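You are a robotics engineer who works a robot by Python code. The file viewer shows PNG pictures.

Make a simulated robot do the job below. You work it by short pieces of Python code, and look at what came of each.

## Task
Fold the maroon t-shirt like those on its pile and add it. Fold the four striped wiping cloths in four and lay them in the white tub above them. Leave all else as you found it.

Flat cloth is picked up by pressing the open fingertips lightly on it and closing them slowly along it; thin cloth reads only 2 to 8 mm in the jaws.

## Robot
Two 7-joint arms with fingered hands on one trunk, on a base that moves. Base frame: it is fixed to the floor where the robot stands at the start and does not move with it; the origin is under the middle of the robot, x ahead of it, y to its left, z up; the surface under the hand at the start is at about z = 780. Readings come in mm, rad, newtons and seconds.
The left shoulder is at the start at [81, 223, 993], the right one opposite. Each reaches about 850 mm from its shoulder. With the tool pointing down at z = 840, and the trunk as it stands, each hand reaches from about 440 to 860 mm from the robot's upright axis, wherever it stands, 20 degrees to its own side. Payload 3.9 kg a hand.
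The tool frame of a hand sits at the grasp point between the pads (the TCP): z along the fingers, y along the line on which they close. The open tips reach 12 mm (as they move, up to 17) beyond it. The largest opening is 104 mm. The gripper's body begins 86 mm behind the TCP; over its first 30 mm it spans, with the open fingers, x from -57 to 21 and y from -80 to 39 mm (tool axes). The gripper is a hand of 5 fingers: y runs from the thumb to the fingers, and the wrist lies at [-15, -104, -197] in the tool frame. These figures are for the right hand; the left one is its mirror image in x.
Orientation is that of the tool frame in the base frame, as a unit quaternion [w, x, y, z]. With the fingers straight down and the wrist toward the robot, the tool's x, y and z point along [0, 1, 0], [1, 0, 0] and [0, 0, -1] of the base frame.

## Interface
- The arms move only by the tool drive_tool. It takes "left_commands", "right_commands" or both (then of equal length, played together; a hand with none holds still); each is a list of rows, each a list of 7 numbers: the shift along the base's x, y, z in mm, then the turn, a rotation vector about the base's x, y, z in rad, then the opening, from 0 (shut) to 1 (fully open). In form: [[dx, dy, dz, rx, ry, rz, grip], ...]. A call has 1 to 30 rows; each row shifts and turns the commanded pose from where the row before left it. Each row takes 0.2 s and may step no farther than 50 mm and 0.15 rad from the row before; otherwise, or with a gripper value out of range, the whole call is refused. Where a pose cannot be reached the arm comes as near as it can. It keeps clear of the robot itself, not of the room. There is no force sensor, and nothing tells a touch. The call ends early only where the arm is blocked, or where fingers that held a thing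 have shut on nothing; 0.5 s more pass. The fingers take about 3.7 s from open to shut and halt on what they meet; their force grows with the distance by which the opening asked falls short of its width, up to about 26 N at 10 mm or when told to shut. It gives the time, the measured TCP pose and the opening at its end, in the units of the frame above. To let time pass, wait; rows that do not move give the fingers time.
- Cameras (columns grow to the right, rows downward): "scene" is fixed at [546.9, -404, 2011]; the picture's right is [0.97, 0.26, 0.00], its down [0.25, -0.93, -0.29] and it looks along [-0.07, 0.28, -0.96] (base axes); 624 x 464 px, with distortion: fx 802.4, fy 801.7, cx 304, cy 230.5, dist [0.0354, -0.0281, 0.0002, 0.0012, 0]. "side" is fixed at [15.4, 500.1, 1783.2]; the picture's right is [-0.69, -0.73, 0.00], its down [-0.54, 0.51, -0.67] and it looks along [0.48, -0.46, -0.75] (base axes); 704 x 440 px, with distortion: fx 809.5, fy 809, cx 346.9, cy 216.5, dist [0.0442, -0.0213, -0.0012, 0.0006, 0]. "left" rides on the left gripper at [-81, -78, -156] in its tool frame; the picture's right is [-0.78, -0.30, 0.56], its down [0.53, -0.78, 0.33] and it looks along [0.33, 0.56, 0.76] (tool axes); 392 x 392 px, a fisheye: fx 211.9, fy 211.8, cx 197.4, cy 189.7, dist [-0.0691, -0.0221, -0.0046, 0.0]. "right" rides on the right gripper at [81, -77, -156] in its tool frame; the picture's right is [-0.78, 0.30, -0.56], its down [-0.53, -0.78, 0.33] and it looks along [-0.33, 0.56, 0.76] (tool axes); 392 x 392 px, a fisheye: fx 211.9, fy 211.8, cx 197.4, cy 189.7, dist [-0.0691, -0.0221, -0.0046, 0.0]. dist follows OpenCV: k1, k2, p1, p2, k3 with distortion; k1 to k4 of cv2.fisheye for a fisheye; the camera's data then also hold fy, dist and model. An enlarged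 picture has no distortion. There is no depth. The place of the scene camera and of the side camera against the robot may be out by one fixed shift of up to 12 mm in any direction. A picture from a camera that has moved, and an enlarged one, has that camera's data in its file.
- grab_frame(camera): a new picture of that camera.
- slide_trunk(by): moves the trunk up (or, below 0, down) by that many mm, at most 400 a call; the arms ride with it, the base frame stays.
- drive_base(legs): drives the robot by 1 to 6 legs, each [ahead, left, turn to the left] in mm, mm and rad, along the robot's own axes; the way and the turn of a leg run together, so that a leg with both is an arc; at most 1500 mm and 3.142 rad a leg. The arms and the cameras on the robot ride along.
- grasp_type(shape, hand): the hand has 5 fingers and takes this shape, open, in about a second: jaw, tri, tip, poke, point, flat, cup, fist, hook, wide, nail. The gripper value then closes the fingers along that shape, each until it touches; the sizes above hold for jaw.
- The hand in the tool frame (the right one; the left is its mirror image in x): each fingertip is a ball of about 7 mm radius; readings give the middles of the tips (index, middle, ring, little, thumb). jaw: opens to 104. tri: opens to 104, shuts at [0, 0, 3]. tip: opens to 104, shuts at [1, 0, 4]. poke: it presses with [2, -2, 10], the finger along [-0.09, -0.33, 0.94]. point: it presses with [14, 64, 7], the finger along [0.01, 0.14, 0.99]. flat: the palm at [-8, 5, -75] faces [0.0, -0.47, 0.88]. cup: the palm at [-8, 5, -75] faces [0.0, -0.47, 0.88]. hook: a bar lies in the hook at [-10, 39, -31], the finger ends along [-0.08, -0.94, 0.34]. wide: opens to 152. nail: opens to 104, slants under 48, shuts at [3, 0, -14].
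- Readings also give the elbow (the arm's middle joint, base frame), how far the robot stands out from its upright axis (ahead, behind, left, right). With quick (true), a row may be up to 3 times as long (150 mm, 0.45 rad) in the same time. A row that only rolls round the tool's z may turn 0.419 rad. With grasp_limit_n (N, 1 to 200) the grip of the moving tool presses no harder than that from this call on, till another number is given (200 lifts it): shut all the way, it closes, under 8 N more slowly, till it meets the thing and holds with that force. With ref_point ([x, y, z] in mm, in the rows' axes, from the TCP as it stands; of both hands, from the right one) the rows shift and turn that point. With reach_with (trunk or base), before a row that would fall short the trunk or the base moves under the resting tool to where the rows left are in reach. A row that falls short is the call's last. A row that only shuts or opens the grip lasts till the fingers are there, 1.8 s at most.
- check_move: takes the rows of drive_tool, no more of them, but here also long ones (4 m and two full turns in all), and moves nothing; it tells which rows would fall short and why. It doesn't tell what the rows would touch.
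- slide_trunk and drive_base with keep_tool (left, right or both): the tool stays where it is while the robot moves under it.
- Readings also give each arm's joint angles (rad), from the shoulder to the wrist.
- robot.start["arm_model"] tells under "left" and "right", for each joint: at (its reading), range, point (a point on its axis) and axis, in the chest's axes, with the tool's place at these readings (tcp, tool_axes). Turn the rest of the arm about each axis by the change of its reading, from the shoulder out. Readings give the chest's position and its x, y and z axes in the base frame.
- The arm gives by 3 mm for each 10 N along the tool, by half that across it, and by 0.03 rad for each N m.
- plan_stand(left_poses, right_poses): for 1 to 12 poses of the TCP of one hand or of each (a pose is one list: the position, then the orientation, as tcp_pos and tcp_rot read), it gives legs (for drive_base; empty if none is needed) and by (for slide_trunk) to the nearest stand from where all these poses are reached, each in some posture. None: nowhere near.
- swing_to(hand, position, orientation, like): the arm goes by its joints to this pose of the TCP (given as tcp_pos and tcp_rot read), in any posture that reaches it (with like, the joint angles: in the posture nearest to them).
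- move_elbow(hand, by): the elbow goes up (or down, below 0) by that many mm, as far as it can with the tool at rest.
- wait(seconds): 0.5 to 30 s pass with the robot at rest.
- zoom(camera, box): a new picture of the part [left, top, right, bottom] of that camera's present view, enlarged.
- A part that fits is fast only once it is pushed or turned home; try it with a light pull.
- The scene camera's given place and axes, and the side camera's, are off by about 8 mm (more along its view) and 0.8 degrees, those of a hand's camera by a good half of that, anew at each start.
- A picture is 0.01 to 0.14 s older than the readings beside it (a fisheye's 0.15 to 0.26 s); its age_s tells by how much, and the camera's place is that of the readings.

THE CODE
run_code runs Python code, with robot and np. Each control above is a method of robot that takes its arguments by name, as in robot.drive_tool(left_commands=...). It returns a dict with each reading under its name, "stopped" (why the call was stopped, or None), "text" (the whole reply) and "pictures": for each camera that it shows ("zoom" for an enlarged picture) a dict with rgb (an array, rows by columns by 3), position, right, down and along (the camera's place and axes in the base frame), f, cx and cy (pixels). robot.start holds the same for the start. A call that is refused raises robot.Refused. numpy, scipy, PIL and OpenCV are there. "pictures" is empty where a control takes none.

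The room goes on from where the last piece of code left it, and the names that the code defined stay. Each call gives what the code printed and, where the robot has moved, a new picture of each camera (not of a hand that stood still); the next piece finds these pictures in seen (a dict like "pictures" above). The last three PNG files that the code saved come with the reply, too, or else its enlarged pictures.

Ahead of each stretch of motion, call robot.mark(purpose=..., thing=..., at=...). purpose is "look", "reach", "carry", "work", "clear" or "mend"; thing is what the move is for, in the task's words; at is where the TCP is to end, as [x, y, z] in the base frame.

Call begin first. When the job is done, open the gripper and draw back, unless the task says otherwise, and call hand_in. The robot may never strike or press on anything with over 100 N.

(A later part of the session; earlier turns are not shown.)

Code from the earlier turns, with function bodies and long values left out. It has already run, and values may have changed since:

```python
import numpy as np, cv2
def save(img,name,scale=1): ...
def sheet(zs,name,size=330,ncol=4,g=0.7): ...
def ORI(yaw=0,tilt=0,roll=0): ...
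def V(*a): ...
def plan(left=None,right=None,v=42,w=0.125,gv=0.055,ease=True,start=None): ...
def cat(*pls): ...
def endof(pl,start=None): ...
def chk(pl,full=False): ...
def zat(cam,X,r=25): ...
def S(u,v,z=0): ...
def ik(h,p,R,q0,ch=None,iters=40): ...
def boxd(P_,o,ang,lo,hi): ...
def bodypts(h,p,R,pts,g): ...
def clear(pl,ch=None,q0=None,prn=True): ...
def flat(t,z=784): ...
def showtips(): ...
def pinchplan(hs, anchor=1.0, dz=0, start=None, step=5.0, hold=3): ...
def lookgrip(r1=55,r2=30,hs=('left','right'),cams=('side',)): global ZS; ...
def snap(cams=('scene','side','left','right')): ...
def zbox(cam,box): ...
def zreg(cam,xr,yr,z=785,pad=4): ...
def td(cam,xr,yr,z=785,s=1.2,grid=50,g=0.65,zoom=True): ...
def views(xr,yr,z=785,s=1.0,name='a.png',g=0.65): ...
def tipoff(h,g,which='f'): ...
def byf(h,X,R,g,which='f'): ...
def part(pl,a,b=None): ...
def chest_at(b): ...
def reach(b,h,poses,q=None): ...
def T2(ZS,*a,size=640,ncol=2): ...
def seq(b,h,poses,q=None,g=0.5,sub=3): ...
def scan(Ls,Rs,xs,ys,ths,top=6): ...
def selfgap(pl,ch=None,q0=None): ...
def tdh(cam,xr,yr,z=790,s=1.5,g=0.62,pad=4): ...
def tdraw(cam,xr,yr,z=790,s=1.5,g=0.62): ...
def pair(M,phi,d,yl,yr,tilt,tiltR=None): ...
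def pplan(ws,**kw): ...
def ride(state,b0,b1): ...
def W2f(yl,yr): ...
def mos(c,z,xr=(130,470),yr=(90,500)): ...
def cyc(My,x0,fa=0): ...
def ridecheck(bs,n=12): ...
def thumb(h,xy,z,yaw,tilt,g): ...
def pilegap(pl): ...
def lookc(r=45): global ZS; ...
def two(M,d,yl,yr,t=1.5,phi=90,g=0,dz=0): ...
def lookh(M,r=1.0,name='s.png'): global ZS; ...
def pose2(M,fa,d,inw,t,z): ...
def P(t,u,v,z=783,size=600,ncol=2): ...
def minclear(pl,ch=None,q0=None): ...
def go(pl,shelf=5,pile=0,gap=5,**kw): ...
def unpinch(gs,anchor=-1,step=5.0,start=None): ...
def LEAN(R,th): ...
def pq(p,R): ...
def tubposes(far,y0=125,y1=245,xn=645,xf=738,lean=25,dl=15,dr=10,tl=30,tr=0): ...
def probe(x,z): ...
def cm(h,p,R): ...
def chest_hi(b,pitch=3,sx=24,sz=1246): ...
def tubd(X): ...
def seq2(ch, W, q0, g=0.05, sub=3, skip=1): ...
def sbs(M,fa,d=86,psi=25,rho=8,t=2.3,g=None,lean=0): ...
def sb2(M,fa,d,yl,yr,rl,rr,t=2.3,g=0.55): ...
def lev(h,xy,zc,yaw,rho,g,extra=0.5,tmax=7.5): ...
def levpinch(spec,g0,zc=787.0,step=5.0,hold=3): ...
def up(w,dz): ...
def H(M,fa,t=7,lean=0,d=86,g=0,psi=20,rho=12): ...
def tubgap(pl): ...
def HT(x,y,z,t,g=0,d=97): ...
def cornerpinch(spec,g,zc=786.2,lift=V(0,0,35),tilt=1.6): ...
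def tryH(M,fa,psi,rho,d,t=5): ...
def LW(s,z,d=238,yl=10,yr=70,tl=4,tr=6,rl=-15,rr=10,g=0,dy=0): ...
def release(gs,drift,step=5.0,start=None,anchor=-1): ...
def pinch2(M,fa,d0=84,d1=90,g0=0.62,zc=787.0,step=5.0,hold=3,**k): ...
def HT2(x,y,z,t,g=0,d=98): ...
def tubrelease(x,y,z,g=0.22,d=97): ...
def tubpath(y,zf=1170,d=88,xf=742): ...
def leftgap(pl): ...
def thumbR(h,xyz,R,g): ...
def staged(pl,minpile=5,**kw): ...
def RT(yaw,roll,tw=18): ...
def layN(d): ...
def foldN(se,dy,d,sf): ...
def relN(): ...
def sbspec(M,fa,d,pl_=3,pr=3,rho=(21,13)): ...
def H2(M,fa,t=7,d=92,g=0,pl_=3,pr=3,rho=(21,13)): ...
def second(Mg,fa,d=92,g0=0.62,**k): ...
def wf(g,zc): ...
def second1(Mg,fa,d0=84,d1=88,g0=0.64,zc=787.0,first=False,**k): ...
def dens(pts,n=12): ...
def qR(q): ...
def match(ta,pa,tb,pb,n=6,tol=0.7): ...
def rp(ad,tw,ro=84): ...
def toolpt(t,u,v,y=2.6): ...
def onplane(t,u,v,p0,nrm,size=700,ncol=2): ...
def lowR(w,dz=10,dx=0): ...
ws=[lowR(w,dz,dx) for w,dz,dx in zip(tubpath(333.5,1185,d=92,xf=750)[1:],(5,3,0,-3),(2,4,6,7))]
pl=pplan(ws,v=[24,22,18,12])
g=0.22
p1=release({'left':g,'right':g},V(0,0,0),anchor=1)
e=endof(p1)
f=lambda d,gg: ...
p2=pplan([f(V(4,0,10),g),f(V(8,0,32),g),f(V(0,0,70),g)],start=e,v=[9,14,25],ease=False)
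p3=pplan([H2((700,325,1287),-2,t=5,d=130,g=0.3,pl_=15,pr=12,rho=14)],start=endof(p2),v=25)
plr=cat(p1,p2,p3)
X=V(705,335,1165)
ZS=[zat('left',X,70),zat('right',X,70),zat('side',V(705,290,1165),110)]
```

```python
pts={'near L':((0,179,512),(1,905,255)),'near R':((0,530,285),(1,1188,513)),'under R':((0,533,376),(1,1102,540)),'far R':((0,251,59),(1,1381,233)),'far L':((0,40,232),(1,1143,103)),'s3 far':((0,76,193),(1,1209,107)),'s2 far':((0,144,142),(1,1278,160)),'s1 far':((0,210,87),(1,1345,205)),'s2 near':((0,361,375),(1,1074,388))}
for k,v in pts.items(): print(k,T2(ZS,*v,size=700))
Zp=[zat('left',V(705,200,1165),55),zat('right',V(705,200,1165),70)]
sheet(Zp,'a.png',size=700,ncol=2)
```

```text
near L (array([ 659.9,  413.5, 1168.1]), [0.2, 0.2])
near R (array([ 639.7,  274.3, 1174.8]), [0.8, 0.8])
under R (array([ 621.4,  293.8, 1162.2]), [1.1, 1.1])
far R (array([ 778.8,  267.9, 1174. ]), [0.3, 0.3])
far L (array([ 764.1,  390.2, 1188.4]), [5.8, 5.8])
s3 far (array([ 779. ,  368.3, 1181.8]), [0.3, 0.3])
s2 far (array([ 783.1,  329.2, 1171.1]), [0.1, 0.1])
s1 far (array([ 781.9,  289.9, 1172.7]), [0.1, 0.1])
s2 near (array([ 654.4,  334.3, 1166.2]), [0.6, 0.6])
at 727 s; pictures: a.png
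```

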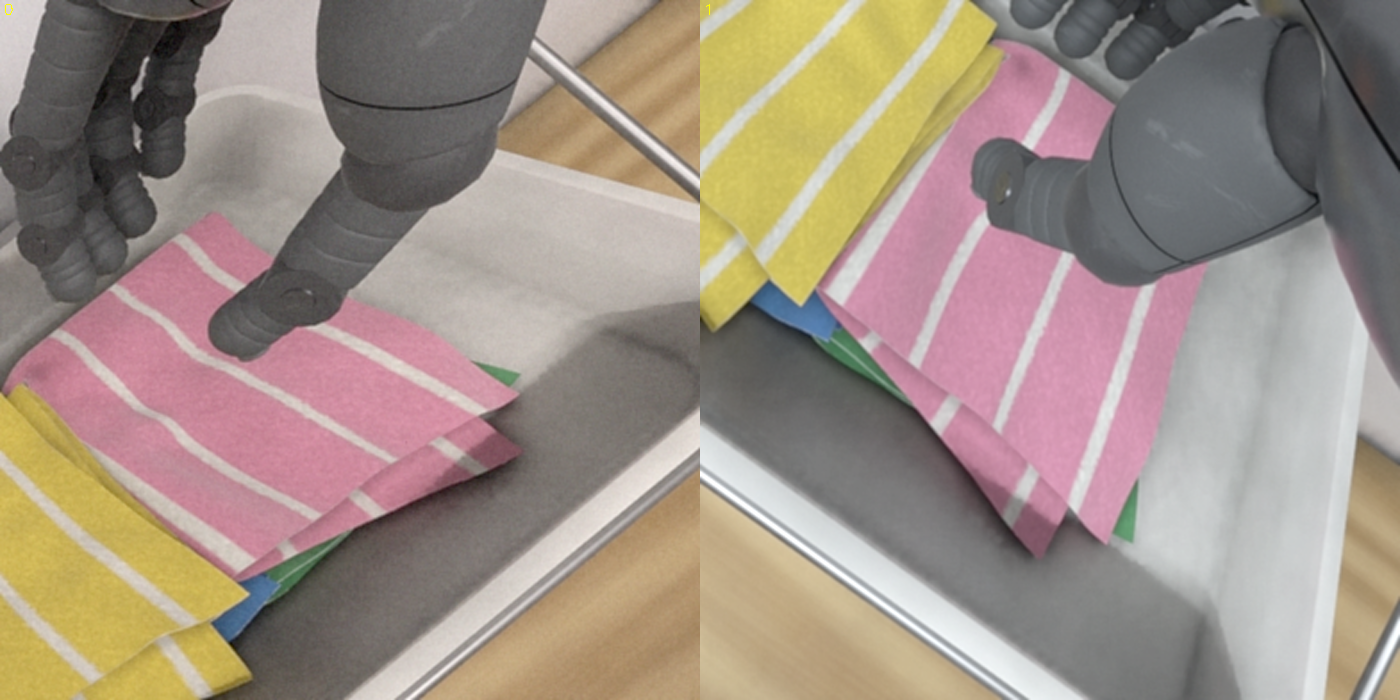

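```python
robot.mark(purpose='clear',thing='white tub',at=[500,400,1320])
pl=plan(left=[(V(610,398,1312),ORI(-14,8,-10),0.62),(V(500,400,1320),ORI(-8,10,-6),1.0)],right=[(V(610,170,1312),ORI(12,8,12),0.62),(V(505,60,1320),ORI(14,10,10),1.0)],v=30,w=0.12)
print(tubgap(pl),selfgap(pl).min())
go(pl,shelf=-200,gap=5)
```

```text
[(90, 2), (91, 3)] 57.0
rows 14 shelf,wall,pile [137. 135. 382.] self 57.0
t 731.5 stopped None base [78.4, 181.3, 0.073] chest [49.4, 183.5, 1268.0]
  left [500.0, 399.0, 1320.5] [-7.9  9.9 -5.9] w 103.5 cmd [ 500.  400. 1320.] elb [249.0, 678.0, 1332.0] q [1.838, 0.946, -1.091, 1.995, 1.443, -1.531, 0.876]
  right [504.3, 59.3, 1319.9] [14.1 10.  10.1] w 102.0 cmd [ 505.   60. 1320.] elb [307.0, -280.0, 1352.0] q [1.963, 0.963, -1.227, 2.068, 1.499, -1.447, 1.038]
at 732 s; pictures: scene, right, left, side
```

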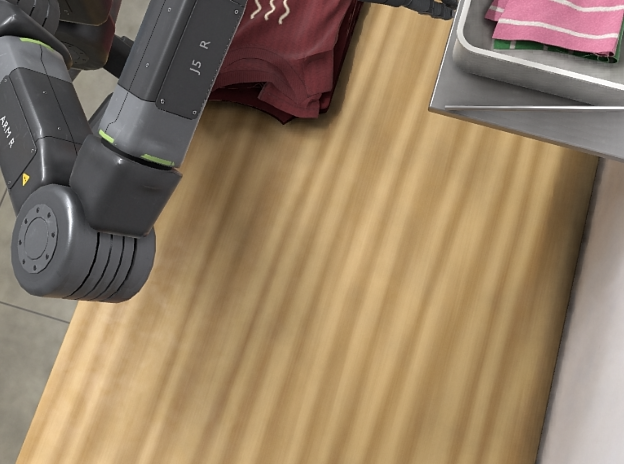

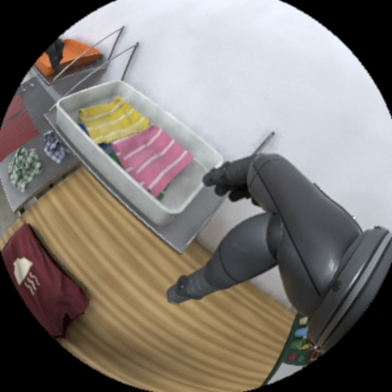

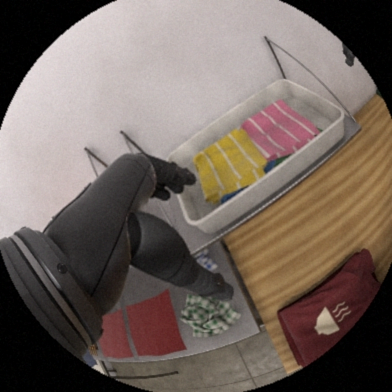

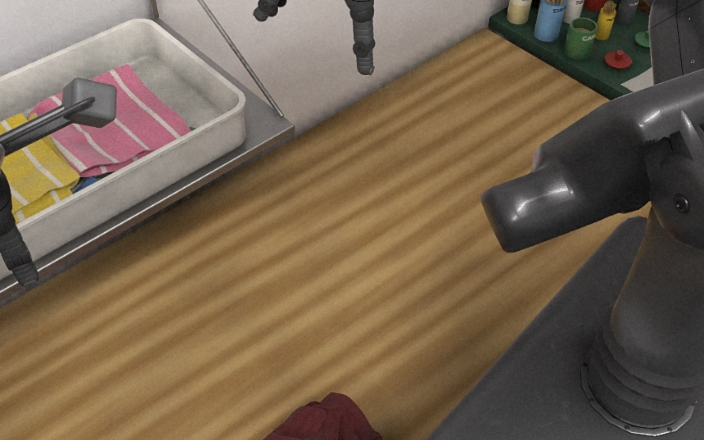

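```python
ZS=[zat('left',V(290,290,850),62),zat('right',V(290,290,850),62),zat('left',V(700,270,1165),80),zat('right',V(700,270,1165),70)]
sheet(ZS,'a.png',size=640,ncol=2)
s0=robot.start['pictures']
def pad(im,W=704,H=464):
    t=np.zeros((H,W,3),np.uint8); t[:im.shape[0],:im.shape[1]]=im; return t
save(np.vstack([np.hstack([pad(s0[c]['rgb']),pad(seen[c]['rgb'])]) for c in('scene','side')]),'b.png')
```

```text
at 732 s; pictures: a.png, b.png
```

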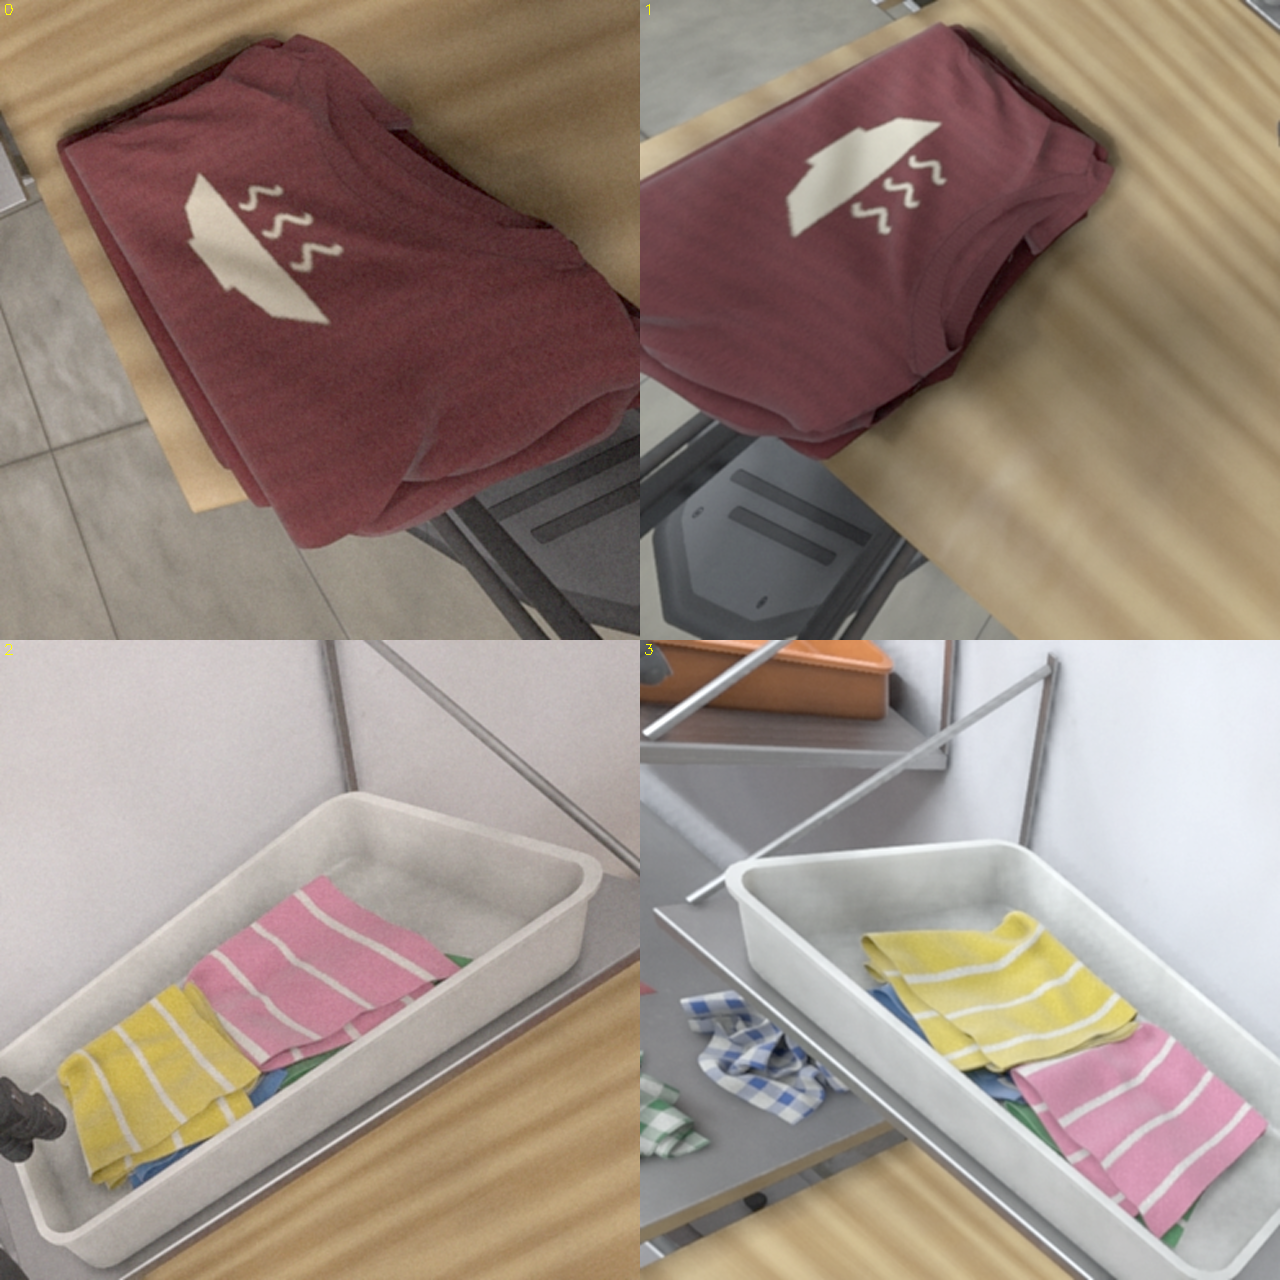

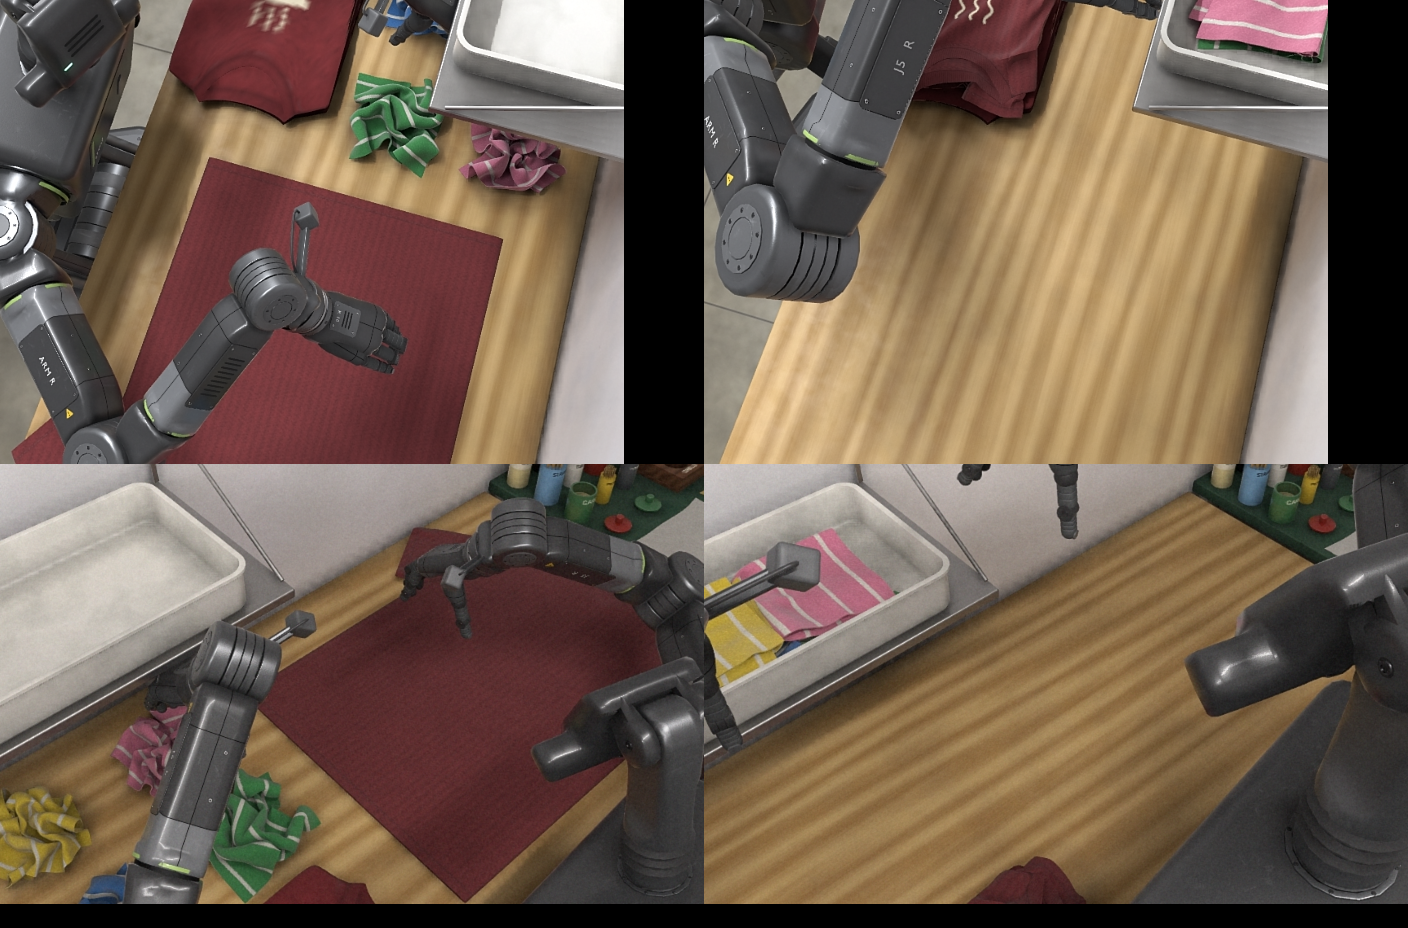

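Request:
hand_in()

```text
Handed in.
```

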